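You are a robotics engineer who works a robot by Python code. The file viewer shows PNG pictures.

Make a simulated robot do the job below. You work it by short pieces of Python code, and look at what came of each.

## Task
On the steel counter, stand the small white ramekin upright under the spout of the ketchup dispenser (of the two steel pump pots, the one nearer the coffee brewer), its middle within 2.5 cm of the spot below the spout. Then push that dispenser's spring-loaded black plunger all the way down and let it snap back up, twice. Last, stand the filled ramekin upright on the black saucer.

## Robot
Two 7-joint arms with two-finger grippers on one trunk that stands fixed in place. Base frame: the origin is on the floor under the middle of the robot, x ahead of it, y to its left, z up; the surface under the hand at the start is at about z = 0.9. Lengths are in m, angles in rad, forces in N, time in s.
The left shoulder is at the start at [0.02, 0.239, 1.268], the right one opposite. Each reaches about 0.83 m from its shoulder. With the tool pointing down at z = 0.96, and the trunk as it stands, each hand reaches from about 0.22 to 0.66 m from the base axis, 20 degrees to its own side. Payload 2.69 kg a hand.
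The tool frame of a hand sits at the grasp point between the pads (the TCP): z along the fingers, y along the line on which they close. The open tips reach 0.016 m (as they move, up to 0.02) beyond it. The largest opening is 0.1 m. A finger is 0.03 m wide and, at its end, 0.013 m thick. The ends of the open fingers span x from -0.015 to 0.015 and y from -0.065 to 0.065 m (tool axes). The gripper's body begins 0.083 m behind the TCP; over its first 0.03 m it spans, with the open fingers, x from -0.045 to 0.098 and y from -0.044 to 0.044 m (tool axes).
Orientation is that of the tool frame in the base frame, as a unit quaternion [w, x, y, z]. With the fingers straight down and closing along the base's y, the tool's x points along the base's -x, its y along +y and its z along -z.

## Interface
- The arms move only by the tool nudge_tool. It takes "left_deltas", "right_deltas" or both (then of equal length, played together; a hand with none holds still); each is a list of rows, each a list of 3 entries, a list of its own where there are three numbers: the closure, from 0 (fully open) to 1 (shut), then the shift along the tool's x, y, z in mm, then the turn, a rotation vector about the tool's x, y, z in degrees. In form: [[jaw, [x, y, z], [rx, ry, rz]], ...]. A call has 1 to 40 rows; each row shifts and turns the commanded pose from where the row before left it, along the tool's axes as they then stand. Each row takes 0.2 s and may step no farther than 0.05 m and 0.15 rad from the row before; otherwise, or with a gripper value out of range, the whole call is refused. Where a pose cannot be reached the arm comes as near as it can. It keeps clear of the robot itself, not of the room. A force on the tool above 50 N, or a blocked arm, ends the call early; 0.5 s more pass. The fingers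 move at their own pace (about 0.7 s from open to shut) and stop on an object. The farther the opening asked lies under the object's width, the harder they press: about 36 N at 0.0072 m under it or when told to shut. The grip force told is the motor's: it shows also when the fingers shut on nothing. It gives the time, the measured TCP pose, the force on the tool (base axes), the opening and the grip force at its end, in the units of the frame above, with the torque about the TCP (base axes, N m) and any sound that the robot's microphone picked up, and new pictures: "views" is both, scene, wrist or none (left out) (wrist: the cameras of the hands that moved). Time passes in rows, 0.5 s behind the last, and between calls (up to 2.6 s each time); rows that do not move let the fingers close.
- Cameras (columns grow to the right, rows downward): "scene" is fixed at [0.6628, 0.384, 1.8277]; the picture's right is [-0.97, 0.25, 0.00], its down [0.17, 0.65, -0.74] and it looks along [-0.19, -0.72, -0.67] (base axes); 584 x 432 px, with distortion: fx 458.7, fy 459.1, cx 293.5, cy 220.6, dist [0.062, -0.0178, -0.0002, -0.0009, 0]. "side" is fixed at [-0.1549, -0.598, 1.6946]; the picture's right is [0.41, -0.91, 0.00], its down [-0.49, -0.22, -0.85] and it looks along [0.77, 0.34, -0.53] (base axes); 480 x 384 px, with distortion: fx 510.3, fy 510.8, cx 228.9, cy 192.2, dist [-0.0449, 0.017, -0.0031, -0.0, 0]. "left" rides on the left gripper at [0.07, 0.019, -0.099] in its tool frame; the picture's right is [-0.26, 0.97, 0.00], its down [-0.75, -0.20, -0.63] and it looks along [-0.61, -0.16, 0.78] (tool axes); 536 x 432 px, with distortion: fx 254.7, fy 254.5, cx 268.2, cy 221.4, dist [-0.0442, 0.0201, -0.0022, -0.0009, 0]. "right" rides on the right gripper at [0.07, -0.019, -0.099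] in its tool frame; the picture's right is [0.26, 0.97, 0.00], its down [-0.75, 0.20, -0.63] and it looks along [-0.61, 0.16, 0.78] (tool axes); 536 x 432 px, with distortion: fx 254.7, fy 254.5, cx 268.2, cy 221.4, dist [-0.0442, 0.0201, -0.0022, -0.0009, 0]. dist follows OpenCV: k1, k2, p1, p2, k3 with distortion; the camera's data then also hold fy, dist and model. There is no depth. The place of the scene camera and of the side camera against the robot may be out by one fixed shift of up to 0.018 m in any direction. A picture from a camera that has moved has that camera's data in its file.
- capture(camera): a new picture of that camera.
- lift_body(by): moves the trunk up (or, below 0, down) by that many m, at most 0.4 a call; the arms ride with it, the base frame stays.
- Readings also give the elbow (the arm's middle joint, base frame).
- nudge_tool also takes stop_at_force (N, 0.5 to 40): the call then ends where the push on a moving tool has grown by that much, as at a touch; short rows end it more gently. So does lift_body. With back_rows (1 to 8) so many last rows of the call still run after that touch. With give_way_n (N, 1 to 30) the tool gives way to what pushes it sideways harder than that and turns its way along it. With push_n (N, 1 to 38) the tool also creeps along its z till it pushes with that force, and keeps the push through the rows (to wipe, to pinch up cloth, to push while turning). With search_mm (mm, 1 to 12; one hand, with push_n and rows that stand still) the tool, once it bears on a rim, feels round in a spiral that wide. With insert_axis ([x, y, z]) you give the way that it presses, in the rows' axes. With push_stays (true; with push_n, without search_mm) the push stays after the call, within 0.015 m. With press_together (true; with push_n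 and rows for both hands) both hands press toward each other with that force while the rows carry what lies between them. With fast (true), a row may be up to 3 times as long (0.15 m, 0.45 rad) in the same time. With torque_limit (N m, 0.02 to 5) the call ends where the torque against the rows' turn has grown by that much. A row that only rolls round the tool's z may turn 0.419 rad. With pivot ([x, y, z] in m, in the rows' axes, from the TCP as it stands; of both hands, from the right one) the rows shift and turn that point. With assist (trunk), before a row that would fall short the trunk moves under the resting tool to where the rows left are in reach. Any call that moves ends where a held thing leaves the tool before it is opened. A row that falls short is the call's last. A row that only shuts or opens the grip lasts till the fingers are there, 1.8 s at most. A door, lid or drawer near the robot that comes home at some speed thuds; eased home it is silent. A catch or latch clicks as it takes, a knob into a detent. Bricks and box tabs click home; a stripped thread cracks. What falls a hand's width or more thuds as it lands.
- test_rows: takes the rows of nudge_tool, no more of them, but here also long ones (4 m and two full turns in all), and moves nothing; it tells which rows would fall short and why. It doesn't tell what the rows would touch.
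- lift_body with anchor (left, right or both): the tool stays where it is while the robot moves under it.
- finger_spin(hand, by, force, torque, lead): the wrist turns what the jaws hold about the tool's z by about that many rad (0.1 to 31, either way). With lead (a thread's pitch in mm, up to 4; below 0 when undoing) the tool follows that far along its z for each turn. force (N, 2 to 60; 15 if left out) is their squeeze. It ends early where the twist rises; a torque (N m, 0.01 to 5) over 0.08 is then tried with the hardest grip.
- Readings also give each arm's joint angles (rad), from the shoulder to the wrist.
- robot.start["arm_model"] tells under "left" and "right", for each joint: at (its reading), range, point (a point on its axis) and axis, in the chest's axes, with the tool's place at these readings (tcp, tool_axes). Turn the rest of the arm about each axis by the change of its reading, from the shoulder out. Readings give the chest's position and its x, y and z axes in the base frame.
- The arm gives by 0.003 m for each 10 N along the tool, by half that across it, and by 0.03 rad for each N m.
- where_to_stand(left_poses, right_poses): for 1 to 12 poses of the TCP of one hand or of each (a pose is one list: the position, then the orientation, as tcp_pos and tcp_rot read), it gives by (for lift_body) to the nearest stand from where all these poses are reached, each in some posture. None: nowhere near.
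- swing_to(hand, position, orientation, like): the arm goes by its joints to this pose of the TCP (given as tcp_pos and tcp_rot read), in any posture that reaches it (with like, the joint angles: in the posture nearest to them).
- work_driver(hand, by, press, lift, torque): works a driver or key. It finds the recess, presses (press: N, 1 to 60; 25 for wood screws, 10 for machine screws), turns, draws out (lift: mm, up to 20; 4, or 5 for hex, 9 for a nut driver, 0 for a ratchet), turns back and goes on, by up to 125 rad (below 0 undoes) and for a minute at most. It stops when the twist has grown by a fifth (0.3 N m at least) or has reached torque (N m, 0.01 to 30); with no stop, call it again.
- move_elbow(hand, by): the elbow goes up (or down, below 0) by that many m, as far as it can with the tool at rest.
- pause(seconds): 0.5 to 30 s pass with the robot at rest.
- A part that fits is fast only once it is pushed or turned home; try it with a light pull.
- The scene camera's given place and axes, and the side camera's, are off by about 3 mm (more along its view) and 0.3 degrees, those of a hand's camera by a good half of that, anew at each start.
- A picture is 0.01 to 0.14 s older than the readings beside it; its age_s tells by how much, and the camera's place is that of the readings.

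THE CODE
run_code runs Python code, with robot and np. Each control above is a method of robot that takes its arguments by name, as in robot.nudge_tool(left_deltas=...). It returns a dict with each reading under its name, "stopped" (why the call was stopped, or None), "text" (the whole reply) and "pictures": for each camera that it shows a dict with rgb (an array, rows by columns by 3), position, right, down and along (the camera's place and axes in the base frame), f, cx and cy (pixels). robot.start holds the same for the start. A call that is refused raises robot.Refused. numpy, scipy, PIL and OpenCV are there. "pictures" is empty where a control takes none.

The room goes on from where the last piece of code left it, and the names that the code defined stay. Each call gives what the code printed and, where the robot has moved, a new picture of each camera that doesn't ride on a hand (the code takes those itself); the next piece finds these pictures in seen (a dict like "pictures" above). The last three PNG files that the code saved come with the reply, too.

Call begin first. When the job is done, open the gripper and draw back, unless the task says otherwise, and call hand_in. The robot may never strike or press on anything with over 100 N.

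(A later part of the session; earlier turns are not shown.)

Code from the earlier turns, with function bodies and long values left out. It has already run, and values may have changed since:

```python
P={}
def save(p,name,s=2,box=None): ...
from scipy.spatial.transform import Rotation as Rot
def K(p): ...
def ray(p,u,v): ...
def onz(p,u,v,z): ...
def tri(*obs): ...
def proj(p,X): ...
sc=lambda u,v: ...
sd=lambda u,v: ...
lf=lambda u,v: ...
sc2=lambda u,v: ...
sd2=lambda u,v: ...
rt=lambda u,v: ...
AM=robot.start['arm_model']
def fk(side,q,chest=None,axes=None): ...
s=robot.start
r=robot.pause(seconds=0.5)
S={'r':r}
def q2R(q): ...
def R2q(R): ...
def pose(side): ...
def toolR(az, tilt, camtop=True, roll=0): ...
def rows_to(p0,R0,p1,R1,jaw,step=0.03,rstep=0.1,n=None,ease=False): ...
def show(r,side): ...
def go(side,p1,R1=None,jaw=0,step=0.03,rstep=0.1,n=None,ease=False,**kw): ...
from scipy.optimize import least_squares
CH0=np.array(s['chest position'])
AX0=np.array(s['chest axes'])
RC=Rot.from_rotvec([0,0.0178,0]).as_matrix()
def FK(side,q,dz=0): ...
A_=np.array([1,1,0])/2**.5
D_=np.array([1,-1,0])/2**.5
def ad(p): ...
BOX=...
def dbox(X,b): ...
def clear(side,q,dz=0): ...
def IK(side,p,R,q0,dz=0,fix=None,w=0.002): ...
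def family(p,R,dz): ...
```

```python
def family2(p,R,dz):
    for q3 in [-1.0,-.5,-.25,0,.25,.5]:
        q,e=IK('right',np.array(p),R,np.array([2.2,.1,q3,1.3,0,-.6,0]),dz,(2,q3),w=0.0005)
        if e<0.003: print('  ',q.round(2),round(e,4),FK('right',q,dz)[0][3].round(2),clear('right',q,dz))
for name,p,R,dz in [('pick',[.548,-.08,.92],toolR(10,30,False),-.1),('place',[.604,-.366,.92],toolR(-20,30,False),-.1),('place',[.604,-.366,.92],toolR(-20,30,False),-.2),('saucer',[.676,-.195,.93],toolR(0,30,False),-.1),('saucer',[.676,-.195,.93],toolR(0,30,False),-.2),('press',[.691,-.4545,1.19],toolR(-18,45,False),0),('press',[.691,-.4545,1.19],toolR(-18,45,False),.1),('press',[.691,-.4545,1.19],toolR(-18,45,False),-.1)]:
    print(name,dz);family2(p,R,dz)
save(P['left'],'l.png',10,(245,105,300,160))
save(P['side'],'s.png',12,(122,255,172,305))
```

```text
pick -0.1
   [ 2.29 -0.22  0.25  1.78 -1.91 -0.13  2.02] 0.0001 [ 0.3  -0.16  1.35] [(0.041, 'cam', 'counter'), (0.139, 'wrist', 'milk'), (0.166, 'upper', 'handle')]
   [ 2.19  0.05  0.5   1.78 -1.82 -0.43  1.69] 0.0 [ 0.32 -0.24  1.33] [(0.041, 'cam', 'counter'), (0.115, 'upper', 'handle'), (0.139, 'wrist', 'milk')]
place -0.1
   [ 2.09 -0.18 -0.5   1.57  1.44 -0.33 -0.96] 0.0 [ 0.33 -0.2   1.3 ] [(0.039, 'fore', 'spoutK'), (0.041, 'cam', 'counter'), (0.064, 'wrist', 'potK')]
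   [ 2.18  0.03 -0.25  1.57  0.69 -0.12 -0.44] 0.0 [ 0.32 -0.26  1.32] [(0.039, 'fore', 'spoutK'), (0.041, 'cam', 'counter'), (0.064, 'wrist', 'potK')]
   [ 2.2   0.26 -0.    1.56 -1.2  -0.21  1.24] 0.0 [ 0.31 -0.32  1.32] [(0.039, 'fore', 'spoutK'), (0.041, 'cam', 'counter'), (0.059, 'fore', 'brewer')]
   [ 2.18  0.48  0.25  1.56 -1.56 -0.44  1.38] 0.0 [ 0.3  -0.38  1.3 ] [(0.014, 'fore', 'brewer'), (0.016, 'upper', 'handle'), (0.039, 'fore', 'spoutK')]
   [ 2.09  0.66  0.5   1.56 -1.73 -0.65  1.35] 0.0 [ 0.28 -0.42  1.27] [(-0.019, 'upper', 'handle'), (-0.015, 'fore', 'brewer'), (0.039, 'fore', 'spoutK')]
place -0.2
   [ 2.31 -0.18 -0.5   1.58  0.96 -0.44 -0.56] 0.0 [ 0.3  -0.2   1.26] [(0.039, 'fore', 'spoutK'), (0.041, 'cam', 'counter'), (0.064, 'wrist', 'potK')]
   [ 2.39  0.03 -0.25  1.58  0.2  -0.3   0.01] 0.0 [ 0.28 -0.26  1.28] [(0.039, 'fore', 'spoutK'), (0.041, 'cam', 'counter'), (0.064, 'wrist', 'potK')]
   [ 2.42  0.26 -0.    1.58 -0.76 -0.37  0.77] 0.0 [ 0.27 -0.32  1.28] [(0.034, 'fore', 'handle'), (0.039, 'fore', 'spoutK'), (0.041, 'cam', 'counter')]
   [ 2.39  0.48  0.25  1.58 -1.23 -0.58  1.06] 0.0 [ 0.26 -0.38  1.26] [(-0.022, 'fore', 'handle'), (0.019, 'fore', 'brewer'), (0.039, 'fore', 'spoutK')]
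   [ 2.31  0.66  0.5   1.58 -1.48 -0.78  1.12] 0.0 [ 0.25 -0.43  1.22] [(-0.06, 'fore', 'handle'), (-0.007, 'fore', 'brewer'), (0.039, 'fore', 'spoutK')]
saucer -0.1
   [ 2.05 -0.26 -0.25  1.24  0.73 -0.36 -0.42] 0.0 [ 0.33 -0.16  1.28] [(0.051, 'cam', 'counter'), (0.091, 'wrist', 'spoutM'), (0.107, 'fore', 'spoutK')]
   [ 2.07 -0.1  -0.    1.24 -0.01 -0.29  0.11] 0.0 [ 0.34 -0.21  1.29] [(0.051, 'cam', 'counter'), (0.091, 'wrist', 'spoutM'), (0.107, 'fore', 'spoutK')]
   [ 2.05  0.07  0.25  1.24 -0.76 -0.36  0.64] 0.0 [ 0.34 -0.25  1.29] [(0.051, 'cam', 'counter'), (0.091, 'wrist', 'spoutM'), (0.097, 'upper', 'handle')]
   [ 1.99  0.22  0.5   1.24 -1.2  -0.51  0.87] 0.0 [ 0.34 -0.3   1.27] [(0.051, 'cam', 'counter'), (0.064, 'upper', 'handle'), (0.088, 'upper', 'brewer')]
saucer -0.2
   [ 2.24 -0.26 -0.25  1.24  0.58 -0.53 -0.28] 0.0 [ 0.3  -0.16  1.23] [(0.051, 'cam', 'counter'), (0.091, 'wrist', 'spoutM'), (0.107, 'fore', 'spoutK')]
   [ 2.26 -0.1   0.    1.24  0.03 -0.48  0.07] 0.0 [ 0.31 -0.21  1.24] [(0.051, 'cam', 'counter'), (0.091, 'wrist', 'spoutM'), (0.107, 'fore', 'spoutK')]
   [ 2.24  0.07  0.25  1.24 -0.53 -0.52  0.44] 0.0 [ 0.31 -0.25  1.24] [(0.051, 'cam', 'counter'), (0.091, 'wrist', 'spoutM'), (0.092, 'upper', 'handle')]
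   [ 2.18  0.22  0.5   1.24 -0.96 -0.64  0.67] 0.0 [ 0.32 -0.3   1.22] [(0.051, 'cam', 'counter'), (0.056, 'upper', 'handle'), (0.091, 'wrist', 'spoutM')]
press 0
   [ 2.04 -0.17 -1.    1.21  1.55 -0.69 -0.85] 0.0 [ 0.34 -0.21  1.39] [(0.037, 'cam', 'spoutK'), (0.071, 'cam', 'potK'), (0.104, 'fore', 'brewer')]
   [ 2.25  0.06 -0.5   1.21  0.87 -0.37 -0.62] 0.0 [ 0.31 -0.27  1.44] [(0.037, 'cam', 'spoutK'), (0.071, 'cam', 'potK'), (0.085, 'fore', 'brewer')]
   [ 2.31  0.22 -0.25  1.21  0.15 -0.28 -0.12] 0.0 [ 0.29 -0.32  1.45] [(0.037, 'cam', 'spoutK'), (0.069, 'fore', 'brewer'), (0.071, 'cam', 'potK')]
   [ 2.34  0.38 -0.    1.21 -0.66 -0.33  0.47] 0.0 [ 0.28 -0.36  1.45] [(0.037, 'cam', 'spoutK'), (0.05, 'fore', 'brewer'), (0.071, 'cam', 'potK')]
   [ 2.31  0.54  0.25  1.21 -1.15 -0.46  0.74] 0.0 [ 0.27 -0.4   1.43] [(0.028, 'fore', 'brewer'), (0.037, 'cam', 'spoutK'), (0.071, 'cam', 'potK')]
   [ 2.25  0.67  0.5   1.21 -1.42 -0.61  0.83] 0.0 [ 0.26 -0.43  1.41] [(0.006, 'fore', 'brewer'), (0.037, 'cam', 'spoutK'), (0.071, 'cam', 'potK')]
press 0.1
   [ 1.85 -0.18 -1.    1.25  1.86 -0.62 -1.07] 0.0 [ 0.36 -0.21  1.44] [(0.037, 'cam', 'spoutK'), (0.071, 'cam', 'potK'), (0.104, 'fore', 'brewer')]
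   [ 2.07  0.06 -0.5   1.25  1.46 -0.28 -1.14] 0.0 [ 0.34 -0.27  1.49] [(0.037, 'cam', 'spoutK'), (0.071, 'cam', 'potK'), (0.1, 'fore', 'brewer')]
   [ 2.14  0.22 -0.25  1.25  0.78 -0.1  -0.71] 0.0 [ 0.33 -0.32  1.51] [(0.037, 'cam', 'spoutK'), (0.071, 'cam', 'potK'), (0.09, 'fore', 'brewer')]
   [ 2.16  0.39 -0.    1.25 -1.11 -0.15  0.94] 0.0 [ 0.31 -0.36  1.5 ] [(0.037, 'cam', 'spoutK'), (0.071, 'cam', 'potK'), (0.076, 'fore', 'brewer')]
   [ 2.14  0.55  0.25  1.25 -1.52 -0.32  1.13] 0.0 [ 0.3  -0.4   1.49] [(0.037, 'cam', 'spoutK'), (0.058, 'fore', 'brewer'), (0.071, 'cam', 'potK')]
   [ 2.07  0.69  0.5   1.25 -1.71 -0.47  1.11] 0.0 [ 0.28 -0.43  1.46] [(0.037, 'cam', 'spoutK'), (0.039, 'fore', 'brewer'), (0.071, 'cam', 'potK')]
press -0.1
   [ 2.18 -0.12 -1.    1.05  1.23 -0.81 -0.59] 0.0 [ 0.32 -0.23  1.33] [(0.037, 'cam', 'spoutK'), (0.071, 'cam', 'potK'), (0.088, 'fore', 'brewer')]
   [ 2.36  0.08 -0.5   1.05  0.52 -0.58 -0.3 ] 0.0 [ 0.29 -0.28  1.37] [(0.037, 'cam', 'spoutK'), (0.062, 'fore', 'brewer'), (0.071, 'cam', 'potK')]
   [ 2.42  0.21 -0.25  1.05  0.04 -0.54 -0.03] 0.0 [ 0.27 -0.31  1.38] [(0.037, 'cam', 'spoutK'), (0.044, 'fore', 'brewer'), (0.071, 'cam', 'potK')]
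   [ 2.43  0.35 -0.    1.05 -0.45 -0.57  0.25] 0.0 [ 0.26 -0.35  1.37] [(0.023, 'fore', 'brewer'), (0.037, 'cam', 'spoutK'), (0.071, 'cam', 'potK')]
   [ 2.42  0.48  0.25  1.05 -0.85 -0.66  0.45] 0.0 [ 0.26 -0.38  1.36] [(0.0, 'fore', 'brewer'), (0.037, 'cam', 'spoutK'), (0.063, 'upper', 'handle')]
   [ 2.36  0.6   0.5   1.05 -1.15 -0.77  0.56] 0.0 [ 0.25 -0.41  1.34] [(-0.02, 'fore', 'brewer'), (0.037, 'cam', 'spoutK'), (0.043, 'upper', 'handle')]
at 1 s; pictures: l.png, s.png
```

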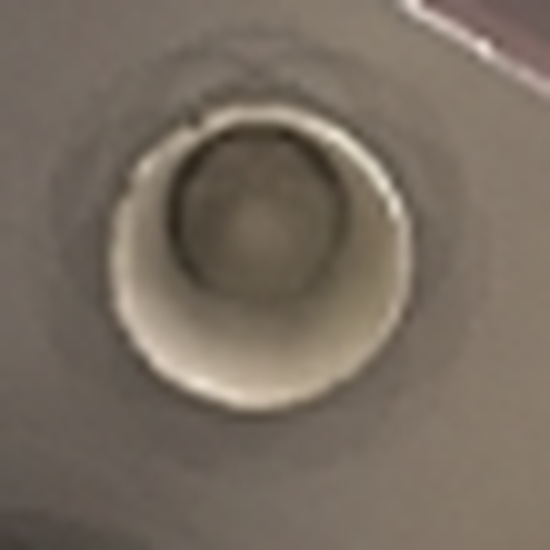

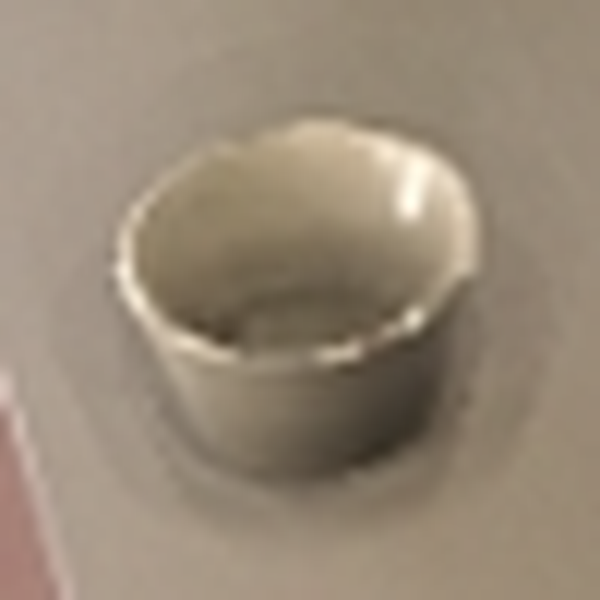

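```python
p0,R0=pose('left')
tg=[.50,-.02,1.28];Rg=toolR(-25,10,False)
print(robot.test_rows(left_deltas=rows_to(p0,R0,tg,Rg,0))['text'])
r=go('left',tg,Rg,0,views='wrist');L1=r['pictures']['left']
save(np.rot90(L1['rgb'],2).copy(),'l.png',2)
```

```text
every row is in reach
t 2.9 stopped None left pos [0.4979, -0.0214, 1.2807] rot [0.09, 0.214, 0.973, -0.021] F [0.0, 0.4, 0.0] open 0.1 grip 0.1 q [2.585, -0.122, 0.682, 1.278, -0.326, -1.168, 0.291] elbow [0.2055, 0.1809, 1.5275] chest [0.0206, -0.0011, 1.2671]
at 3 s; pictures: scene, side, l.png
```

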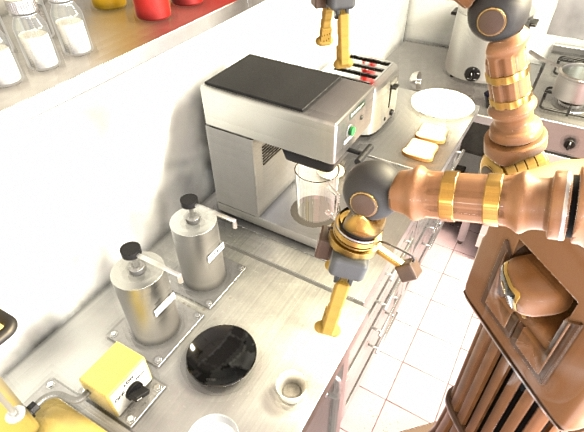

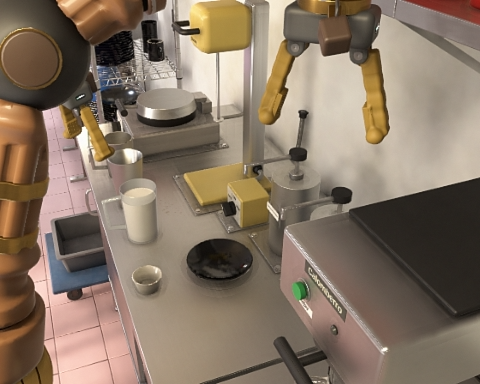

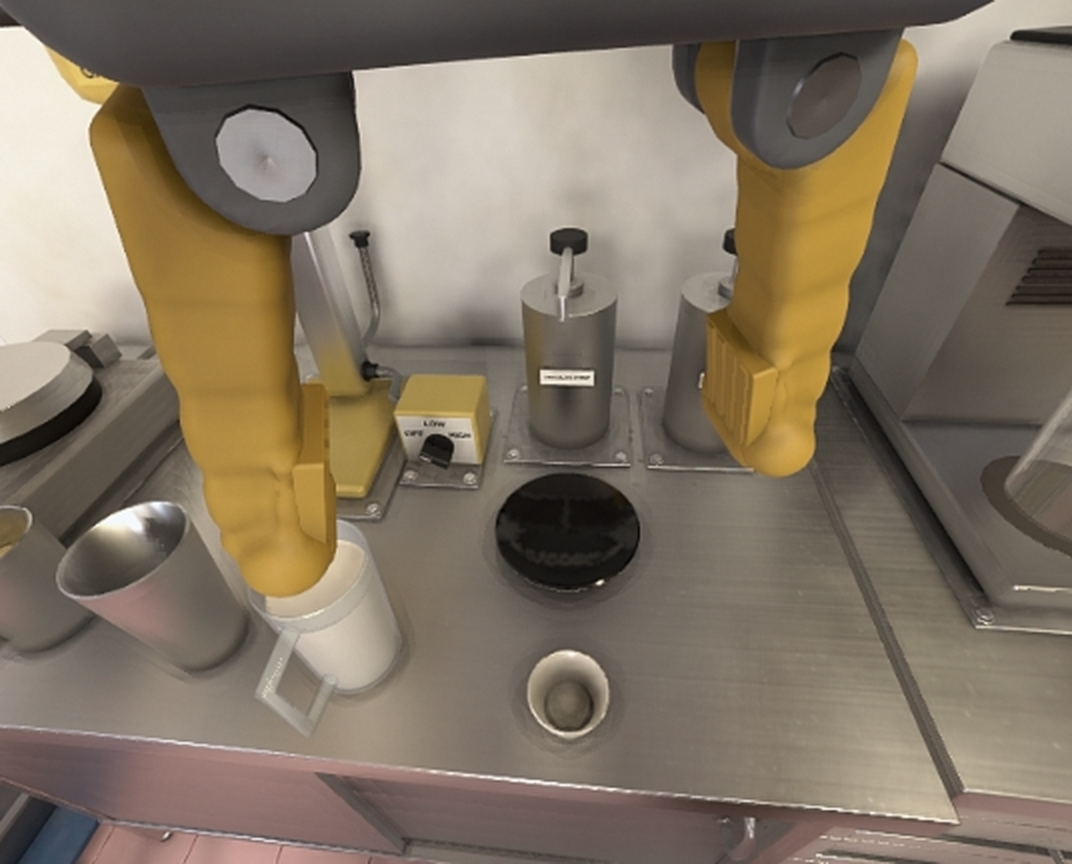

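```python
p0,R0=pose('left')
tg=[.50,-.14,1.22];Rg=toolR(-35,15,False)
print(robot.test_rows(left_deltas=rows_to(p0,R0,tg,Rg,0))['text'])
r=go('left',tg,Rg,0,views='wrist');L2=r['pictures']['left']
save(np.rot90(L2['rgb'],2).copy(),'l.png',2)
save(np.rot90(L2['rgb'],2).copy(),'l2.png',5,(200,60,400,280))
```

```text
every row is in reach
t 5.2 stopped None left pos [0.4993, -0.1393, 1.2212] rot [0.122, 0.301, 0.945, -0.035] F [0.8, 0.7, -0.4] open 0.1 grip 0.1 q [2.22, -0.213, 1.122, 1.082, -0.876, -1.211, 0.503] elbow [0.2727, 0.1411, 1.4418] chest [0.0215, -0.0005, 1.2664]
at 5 s; pictures: scene, side, l.png, l2.png
```

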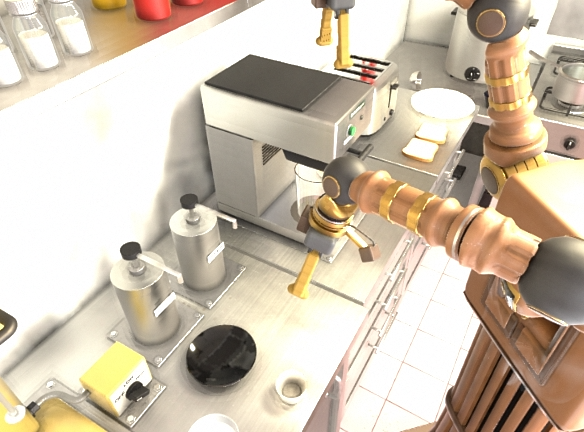

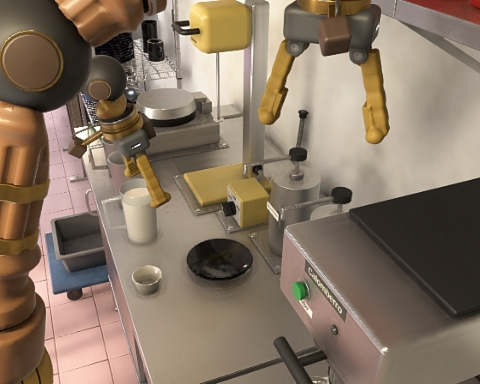

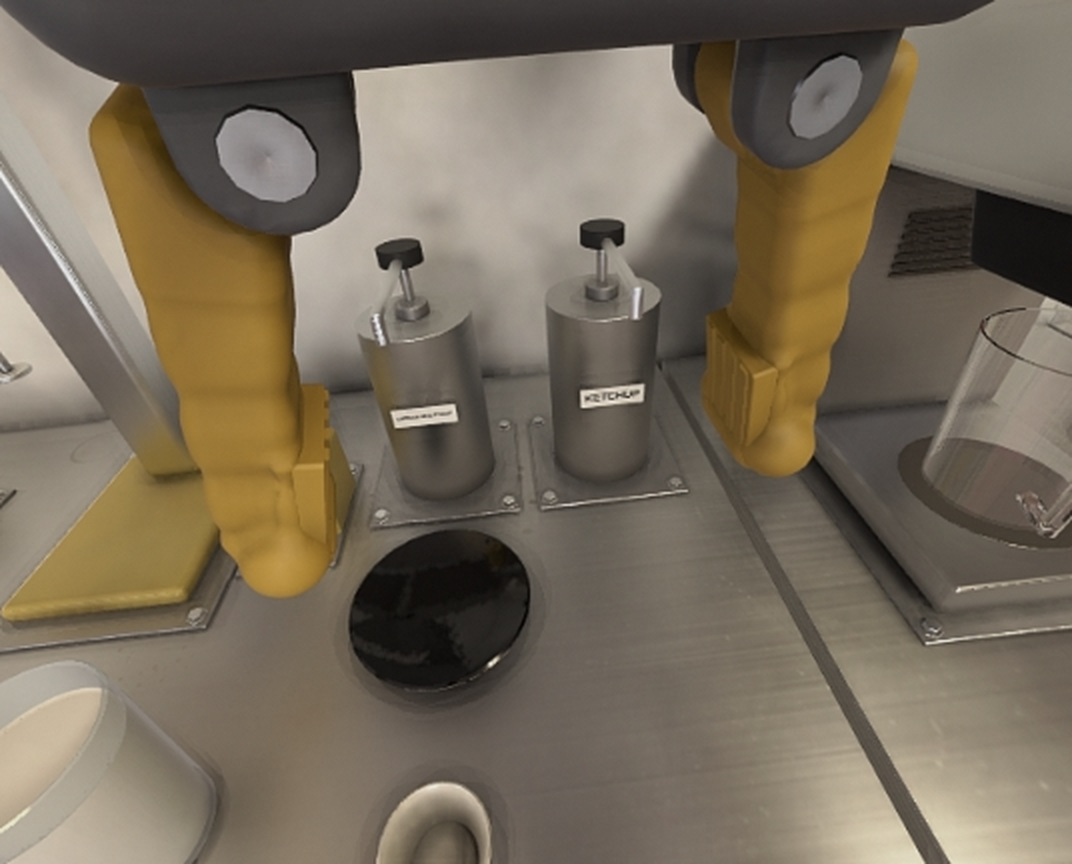

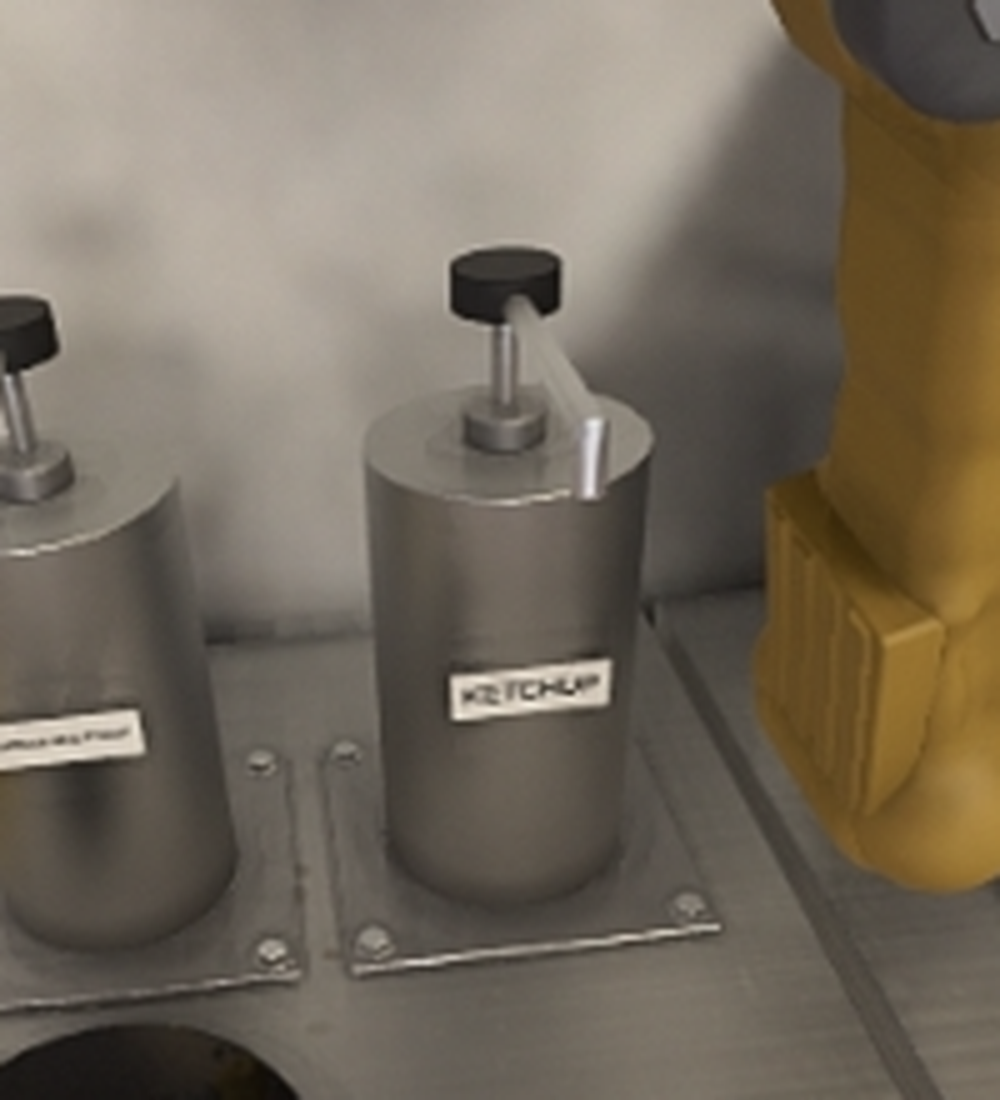

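```python
def rr(p,u,v,s=2,ox=0,oy=0): return (p,535-(ox+(u+.5)/s-.5),431-(oy+(v+.5)/s-.5))
print('spout tip',tri(rr(L2,589,495,5,200,60),rt(576,438)),tri(rr(L2,589,495,5,200,60),rt(576,438),sc(526,235)))
print('spout top',tri(rr(L2,595,418,5,200,60),rt(577,452)))
print('cap top',tri(rr(L2,505,264,5,200,60),rt(475,497)),tri(rr(L2,505,264,5,200,60),rt(475,497),sc(387,148)))
print('collar top',tri(rr(L2,504,410,5,200,60),rt(481,465)))
print('screws',tri(rr(L2,374,939,5,200,60),rt(556,388),lf(375,402)),tri(rr(L2,689,906,5,200,60),rt(508,315),lf(276,361)))
print('ramekin',tri(rr(L1,568,694),lf(542,262),rt(770,359)))
print('saucer',tri(rr(L1,568,530),rr(L2,440,608),lf(481,372),rt(656,409)))
def circ(p,pts,z):
    X=np.array([onz(*q,z)[:2] for q in pts])
    o=least_squares(lambda c:np.linalg.norm(X-c[:2],axis=1)-c[2],np.r_[X.mean(0),.03]);return o.x.round(4),np.abs(o.fun).max().round(4)
for z in [.93,.935,.94,.945]:
    print(z,circ(L1,[rr(L1,*a) for a in [(568,649),(527,694),(610,694),(568,740)]],z),circ(P['left'],[(P['left'],245+(u+.5)/10-.5,105+(v+.5)/10-.5) for u,v in [(110,265),(412,250),(260,100),(258,410)]],z))
for z in [.91,.915,.92,.925]:
    print(z,circ(L1,[rr(L1,*a) for a in [(568,472),(496,530),(641,530),(568,590)]],z),circ(P['left'],[lf(*a) for a in [(421,372),(540,376),(478,322),(484,424)]],z))
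p0,R0=pose('left')
tg=[.36,.30,1.33];Rg=toolR(-10,5,False)
print(robot.test_rows(left_deltas=rows_to(p0,R0,tg,Rg,0))['text'])
r=go('left',tg,Rg,0)
```

```text
spout tip (array([ 0.6015, -0.3637,  1.1362]), [0.0001, 0.0001]) (array([ 0.6022, -0.3631,  1.1349]), [0.0015, 0.0003, 0.0017])
spout top (array([ 0.6012, -0.3641,  1.1595]), [0.0003, 0.0003])
cap top (array([ 0.6896, -0.4531,  1.165 ]), [0.0013, 0.0013]) (array([ 0.6905, -0.4528,  1.1639]), [0.002, 0.0012, 0.0015])
collar top (array([ 0.6887, -0.4512,  1.1119]), [0.001, 0.001])
screws (array([ 0.686 , -0.3539,  0.9117]), [0.0023, 0.0016, 0.0008]) (array([ 0.5915, -0.451 ,  0.91  ]), [0.0012, 0.0023, 0.0012])
ramekin (array([ 0.548 , -0.0799,  0.9318]), [0.0002, 0.0022, 0.0022])
saucer (array([ 0.6763, -0.1945,  0.9168]), [0.0026, 0.0035, 0.0014, 0.0011])
0.93 (array([ 0.5496, -0.082 ,  0.0345]), np.float64(0.0009)) (array([ 0.5506, -0.0803,  0.034 ]), np.float64(0.0005))
0.935 (array([ 0.5482, -0.0807,  0.0341]), np.float64(0.0008)) (array([ 0.5489, -0.0799,  0.0337]), np.float64(0.0005))
0.94 (array([ 0.5468, -0.0794,  0.0337]), np.float64(0.0008)) (array([ 0.5472, -0.0795,  0.0334]), np.float64(0.0005))
0.945 (array([ 0.5454, -0.0781,  0.0333]), np.float64(0.0008)) (array([ 0.5455, -0.0791,  0.0331]), np.float64(0.0005))
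0.91 (array([ 0.6855, -0.2054,  0.0797]), np.float64(0.0001)) (array([ 0.6853, -0.1992,  0.079 ]), np.float64(0.0001))
0.915 (array([ 0.6827, -0.2028,  0.0789]), np.float64(0.0001)) (array([ 0.6825, -0.1978,  0.0783]), np.float64(0.0001))
0.92 (array([ 0.6798, -0.2003,  0.078 ]), np.float64(0.0001)) (array([ 0.6797, -0.1964,  0.0776]), np.float64(0.0001))
0.925 (array([ 0.677 , -0.1977,  0.0771]), np.float64(0.0001)) (array([ 0.6769, -0.195 ,  0.0769]), np.float64(0.0001))
every row is in reach
t 8.9 stopped None left pos [0.3593, 0.3007, 1.325] rot [0.047, 0.087, 0.995, -0.007] F [0.3, 0.4, 0.2] open 0.1 grip 0.0 q [2.861, 0.967, 0.853, 1.923, -0.899, -1.679, 0.592] elbow [0.0944, 0.4912, 1.458] chest [0.0229, -0.001, 1.2691]
at 9 s; pictures: scene, side
```

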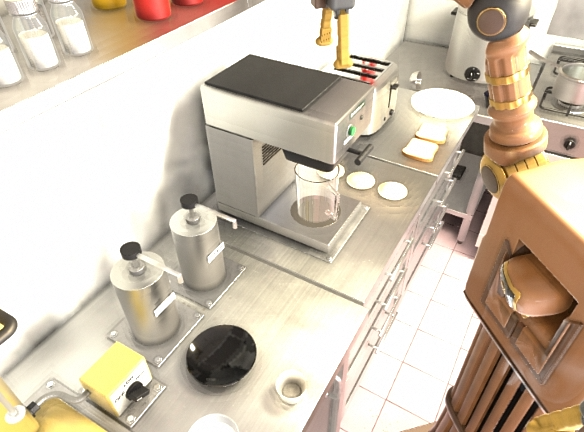

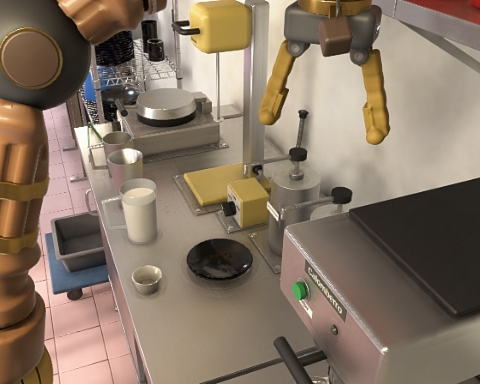

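```python
print('handle',tri((seen['scene'],357,163),(seen['side'],280,340)))
def chk():
    r=S['r'];dz=r['chest position'][2]-CH0[2]
    print('  clearance',clear('right',np.array(r['right_joint angles']),dz),'fk err',(FK('right',r['right_joint angles'],dz)[0][-1]-r['right_tcp_pos']).round(3))
p0,R0=pose('right')
tg=[.47,-.20,1.42];Rg=toolR(0,12,False)
print(robot.test_rows(right_deltas=rows_to(p0,R0,tg,Rg,0))['text'])
r=go('right',tg,Rg,0);chk()
```

```text
handle (array([ 0.2845, -0.4716,  1.1792]), [0.004, 0.004])
every row is in reach
t 12.5 stopped None right pos [0.4689, -0.1995, 1.4203] rot [0.105, -0.003, 0.994, -0.001] F [-0.1, 0.6, -0.1] open 0.1 grip 0.0 q [2.936, -0.323, -0.319, 1.335, 0.419, -1.471, -0.225] elbow [0.1101, -0.1466, 1.5666] chest [0.0212, -0.0008, 1.267]
  clearance [(0.215, 'upper', 'handle'), (0.277, 'cam', 'brewer'), (0.351, 'upper', 'counter')] fk err [-0.     0.001 -0.   ]
at 13 s; pictures: scene, side
```

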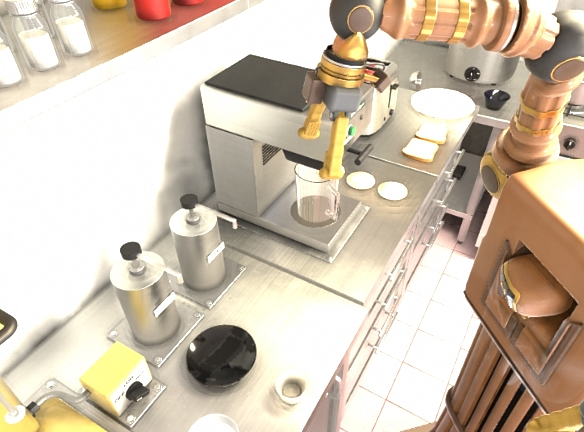

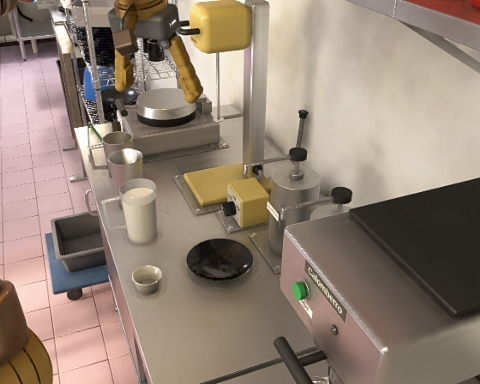

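```python
r=robot.lift_body(by=-0.15);S['r']=r;show(r,'right');chk()
p0,R0=pose('right')
tg=[.52,-.085,1.04];Rg=toolR(12,28,False)
print(robot.test_rows(right_deltas=rows_to(p0,R0,tg,Rg,0))['text'])
r=go('right',tg,Rg,0,step=0.02,views='wrist');chk();R1=r['pictures']['right']
save(np.rot90(R1['rgb'],2).copy(),'r.png',2)
```

```text
t 15.0 stopped None right pos [0.4682, -0.1983, 1.2709] rot [0.105, -0.003, 0.994, -0.001] F [0.1, 0.0, 0.8] open 0.1 grip 0.0 q [2.93, -0.312, -0.309, 1.33, 0.407, -1.464, -0.216] elbow [0.1134, -0.1478, 1.4161] chest [0.0183, 0.0001, 1.1188]
  clearance [(0.211, 'upper', 'handle'), (0.211, 'wrist', 'brewer'), (0.228, 'upper', 'counter')] fk err [ 0.    -0.002 -0.001]
every row is in reach
t 18.4 stopped None right pos [0.5225, -0.0859, 1.0395] rot [0.241, -0.097, 0.965, 0.023] F [0.1, 0.4, -0.3] open 0.1 grip 0.0 q [2.763, -0.264, 0.204, 1.841, 0.262, -0.377, -0.089] elbow [0.1633, -0.1491, 1.392] chest [0.0202, -0.0006, 1.1181]
  clearance [(0.166, 'cam', 'counter'), (0.171, 'wrist', 'milk'), (0.198, 'upper', 'handle')] fk err [-0.002 -0.     0.001]
at 18 s; pictures: scene, side, r.png
```

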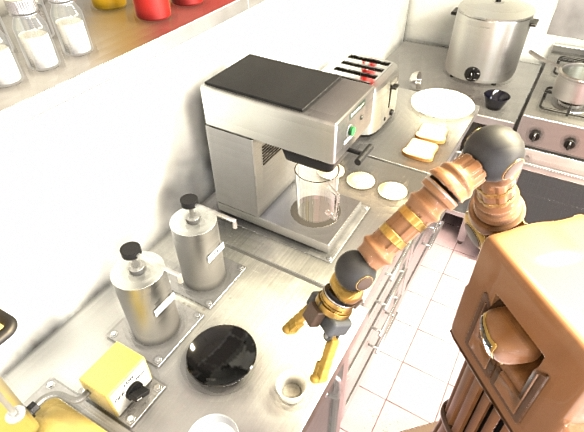

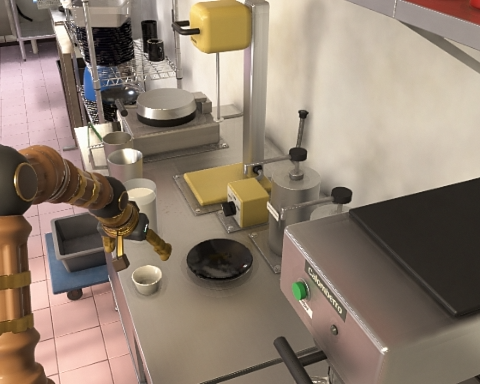

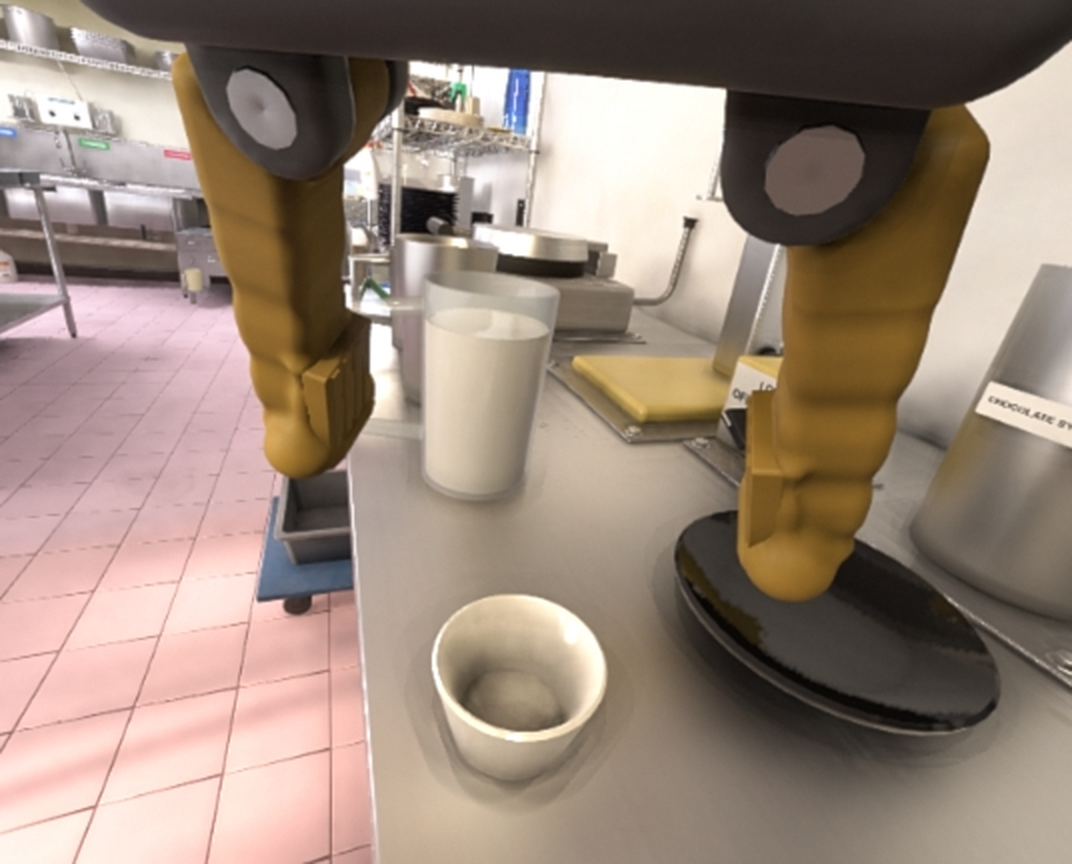

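```python
for z in [.93,.935,.94,.945]:
    print(z,circ(R1,[rr(R1,*a) for a in [(515,594),(432,660),(607,678),(522,742),(460,612),(580,620),(460,717),(583,718)]],z))
for z in [.895,.9,.905]:
    print('base',z,onz(*rr(R1,511,780),z))
for z in [.915,.92,.925,.93]:
    print('saucer',z,circ(R1,[rr(R1,*a) for a in [(675,552),(720,511),(999,690),(930,733),(800,700),(700,610),(900,568)]],z))
Rg=toolR(12,28,False);h=np.array([np.cos(np.radians(12)),np.sin(np.radians(12)),0])
G=np.array([.547,-.0795,.926])+h*0.004
r=go('right',G+[0,0,.045]-h*.008,Rg,0,step=0.015,views='wrist');chk();R2=r['pictures']['right']
save(np.rot90(R2['rgb'],2).copy(),'r.png',2)
```

```text
0.93 (array([ 0.5545, -0.077 ,  0.0335]), np.float64(0.0008))
0.935 (array([ 0.5504, -0.0784,  0.0325]), np.float64(0.0008))
0.94 (array([ 0.5462, -0.0798,  0.0315]), np.float64(0.0008))
0.945 (array([ 0.5421, -0.0813,  0.0305]), np.float64(0.0008))
base 0.895 [ 0.53174084 -0.08856076  0.895     ]
base 0.9 [ 0.52889673 -0.08944722  0.9       ]
base 0.905 [ 0.52605261 -0.09033368  0.905     ]
saucer 0.915 (array([ 0.6871, -0.1958,  0.0783]), np.float64(0.0032))
saucer 0.92 (array([ 0.6796, -0.1938,  0.0761]), np.float64(0.0031))
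saucer 0.925 (array([ 0.6721, -0.1917,  0.0739]), np.float64(0.003))
saucer 0.93 (array([ 0.6646, -0.1897,  0.0717]), np.float64(0.0029))
t 19.8 stopped None right pos [0.5415, -0.0788, 0.9711] rot [0.24, -0.102, 0.965, 0.024] F [0.3, -0.4, -1.1] open 0.1 grip 0.0 q [2.571, -0.286, 0.192, 1.796, 0.257, -0.232, -0.096] elbow [0.2112, -0.1453, 1.3626] chest [0.0203, -0.0006, 1.118]
  clearance [(0.097, 'cam', 'counter'), (0.142, 'wrist', 'milk'), (0.187, 'upper', 'handle')] fk err [-0.001 -0.001  0.001]
at 20 s; pictures: scene, side, r.png
```

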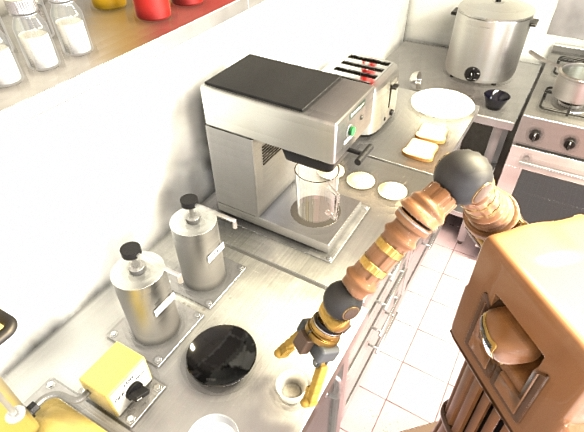

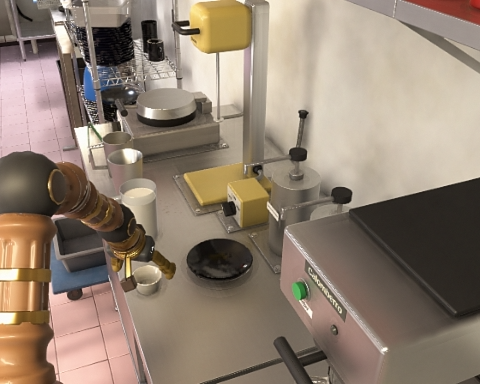

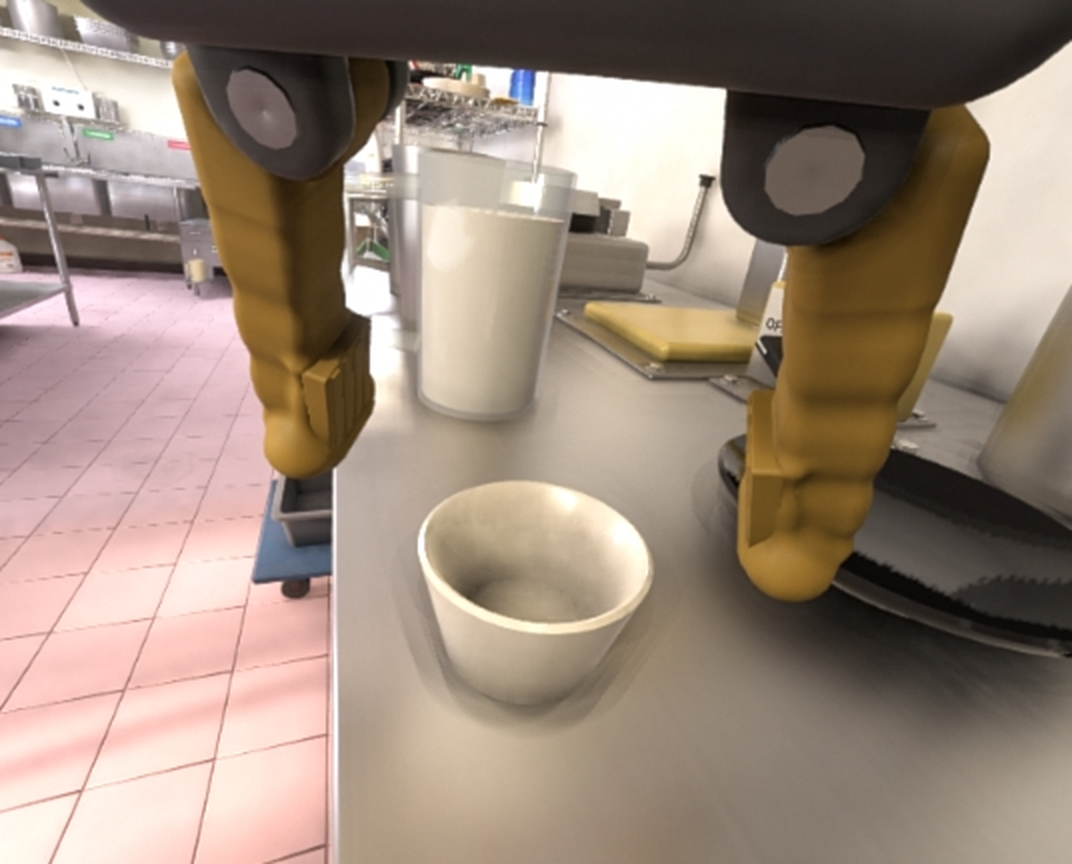

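```python
for z in [.935,.938,.94]:
    print(z,circ(R2,[rr(R2,*a) for a in [(520,480),(418,545),(654,572),(550,634),(450,497),(610,507),(460,606),(622,616)]],z))
G=np.array([.5475,-.0795,.926])+h*0.004
r=go('right',G,Rg,0,step=0.008,stop_at_force=4,views='wrist');chk();R3=r['pictures']['right']
save(np.rot90(R3['rgb'],2).copy(),'r.png',2)
save(robot.capture(camera='side')['pictures']['side'],'s.png',7,(80,200,210,320))
```

```text
0.935 (array([ 0.5508, -0.0796,  0.0329]), np.float64(0.0004))
0.938 (array([ 0.5471, -0.0809,  0.0318]), np.float64(0.0004))
0.94 (array([ 0.5446, -0.0818,  0.0311]), np.float64(0.0004))
t 22.2 stopped None right pos [0.5529, -0.079, 0.9266] rot [0.24, -0.103, 0.965, 0.029] F [-0.2, 0.1, -0.2] open 0.1 grip 0.0 q [2.442, -0.286, 0.178, 1.759, 0.25, -0.143, -0.103] elbow [0.2418, -0.1409, 1.3381] chest [0.0204, -0.0006, 1.118]
  clearance [(0.052, 'cam', 'counter'), (0.135, 'wrist', 'milk'), (0.178, 'upper', 'handle')] fk err [-0.002 -0.    -0.   ]
at 22 s; pictures: scene, side, r.png, s.png
```

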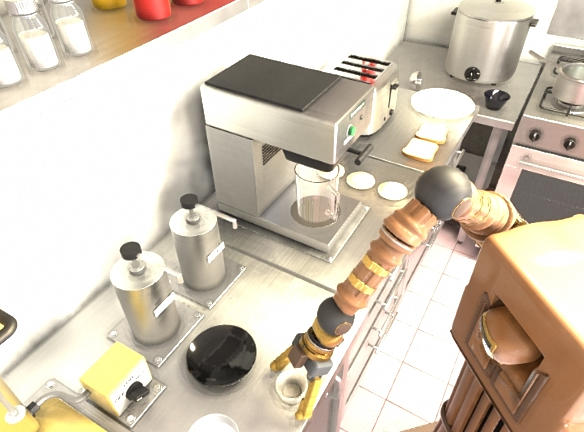

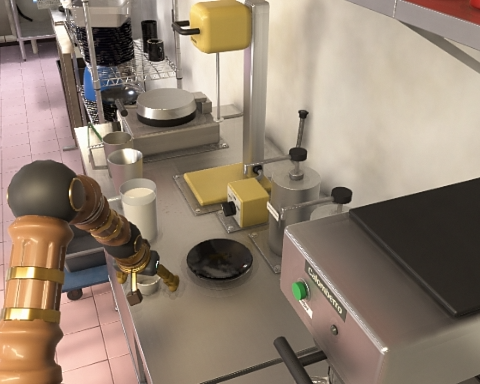

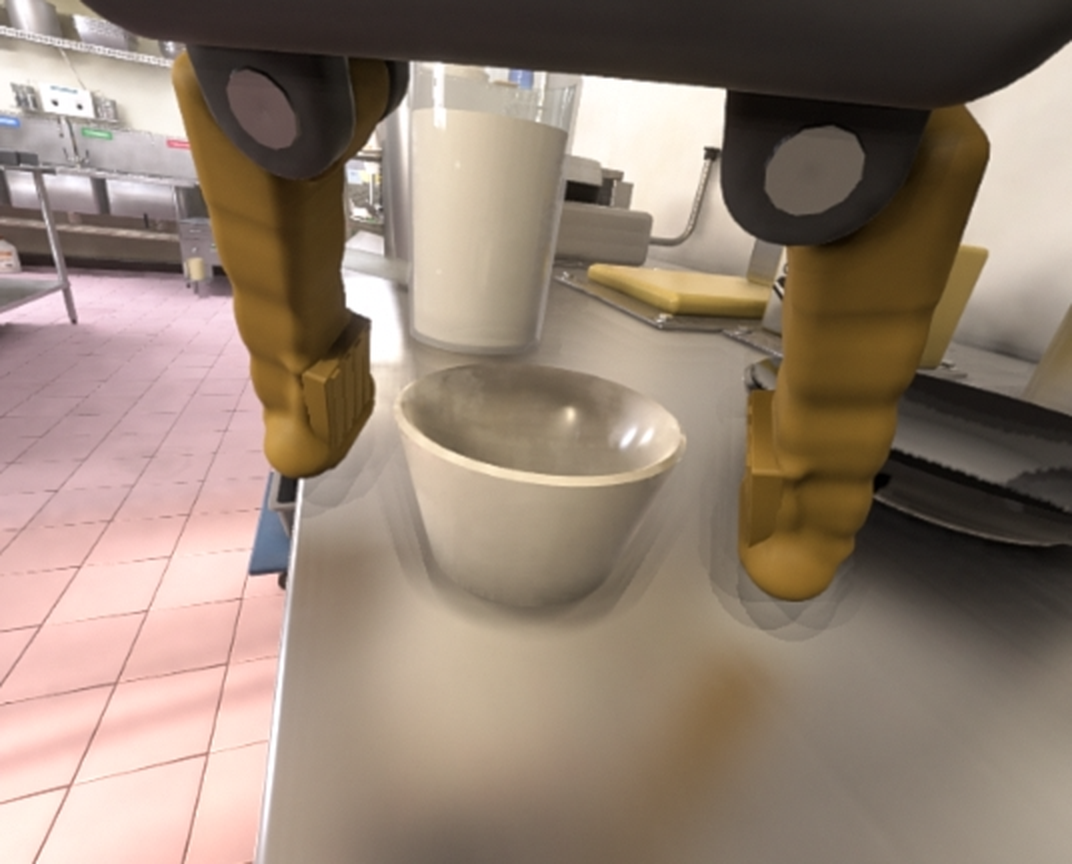

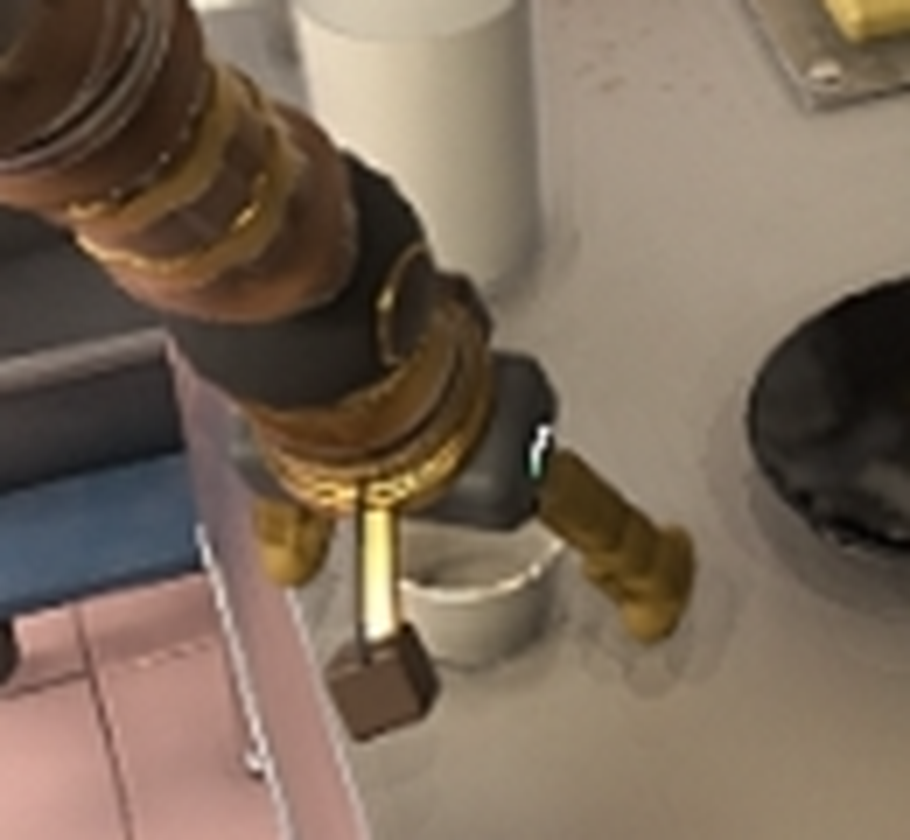

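```python
Z=[0,0,0]
def grip(js,**kw):
    r=robot.nudge_tool(right_deltas=[[j,Z,Z] for j in js],**kw);S['r']=r;show(r,'right');return r
r=grip([.15,.28,.33,.37,.41,.41,.41],views='wrist');R4=r['pictures']['right']
print(r['right_torque'],r.get('right_mean force'))
save(np.rot90(R4['rgb'],2).copy(),'r.png',2)
```

```text
t 24.4 stopped None right pos [0.5524, -0.0788, 0.9265] rot [0.242, -0.102, 0.964, 0.029] F [-0.1, -0.5, -0.5] open 0.066 grip 26.7 q [2.443, -0.283, 0.18, 1.765, 0.248, -0.134, -0.105] elbow [0.2413, -0.1422, 1.334] chest [0.0204, -0.0007, 1.118]
[-0.04, 0.0, -0.03] [0.04, -0.07, 0.02]
at 24 s; pictures: scene, side, r.png
```

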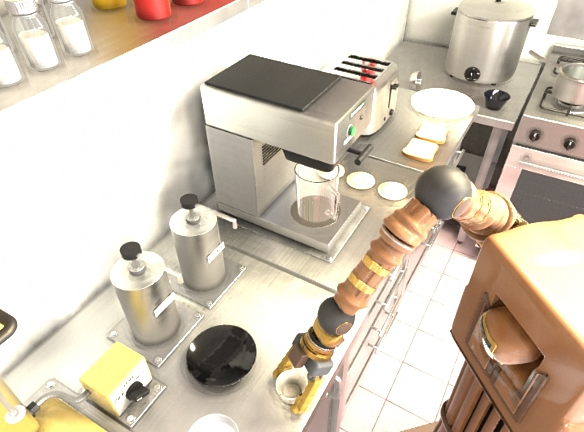

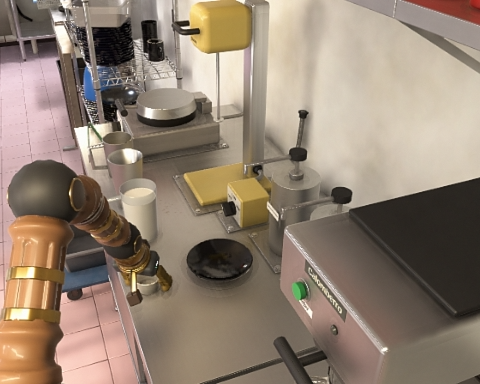

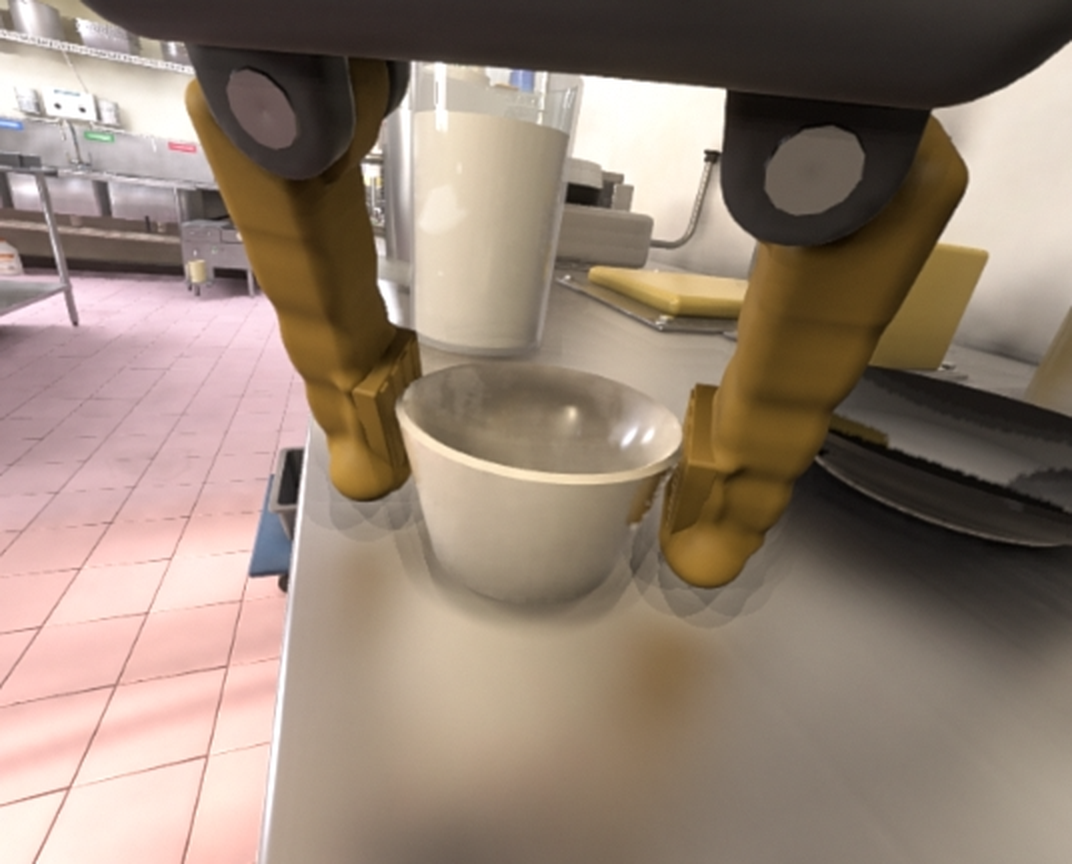

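```python
J=.41
pg,Rgr=pose('right')
r=go('right',pg+[0,0,.05],None,J,step=0.01,views='wrist');R5=r['pictures']['right']
save(np.rot90(R5['rgb'],2).copy(),'r0.png',1.5)
if r['stopped'] is None and r['right_opening']>0.06:
    p0,R0=pose('right');tg=[.565,-.25,.976];Rg=toolR(-8,28,False)
    print(robot.test_rows(right_deltas=rows_to(p0,R0,tg,Rg,J))['text'])
    r=go('right',tg,Rg,J,n=14,ease=True,views='wrist');chk();R6=r['pictures']['right']
    save(np.rot90(R6['rgb'],2).copy(),'r.png',2)
```

```text
t 26.2 stopped None right pos [0.5517, -0.078, 0.9753] rot [0.242, -0.102, 0.964, 0.029] F [-0.1, -0.1, -1.1] open 0.066 grip 25.9 q [2.555, -0.274, 0.185, 1.758, 0.246, -0.25, -0.096] elbow [0.2163, -0.1465, 1.3602] chest [0.0205, -0.0007, 1.118]
every row is in reach
t 29.6 stopped None right pos [0.5643, -0.2512, 0.977] rot [0.241, 0.065, 0.968, -0.015] F [0.9, -0.9, -1.0] open 0.066 grip 26.3 q [2.532, -0.098, -0.084, 1.798, 0.239, -0.246, -0.063] elbow [0.2279, -0.2084, 1.3621] chest [0.0204, -0.0008, 1.118]
  clearance [(0.1, 'wrist', 'spoutK'), (0.102, 'cam', 'counter'), (0.146, 'fore', 'handle')] fk err [ 0. -0. -0.]
at 30 s; pictures: scene, side, r0.png, r.png
```

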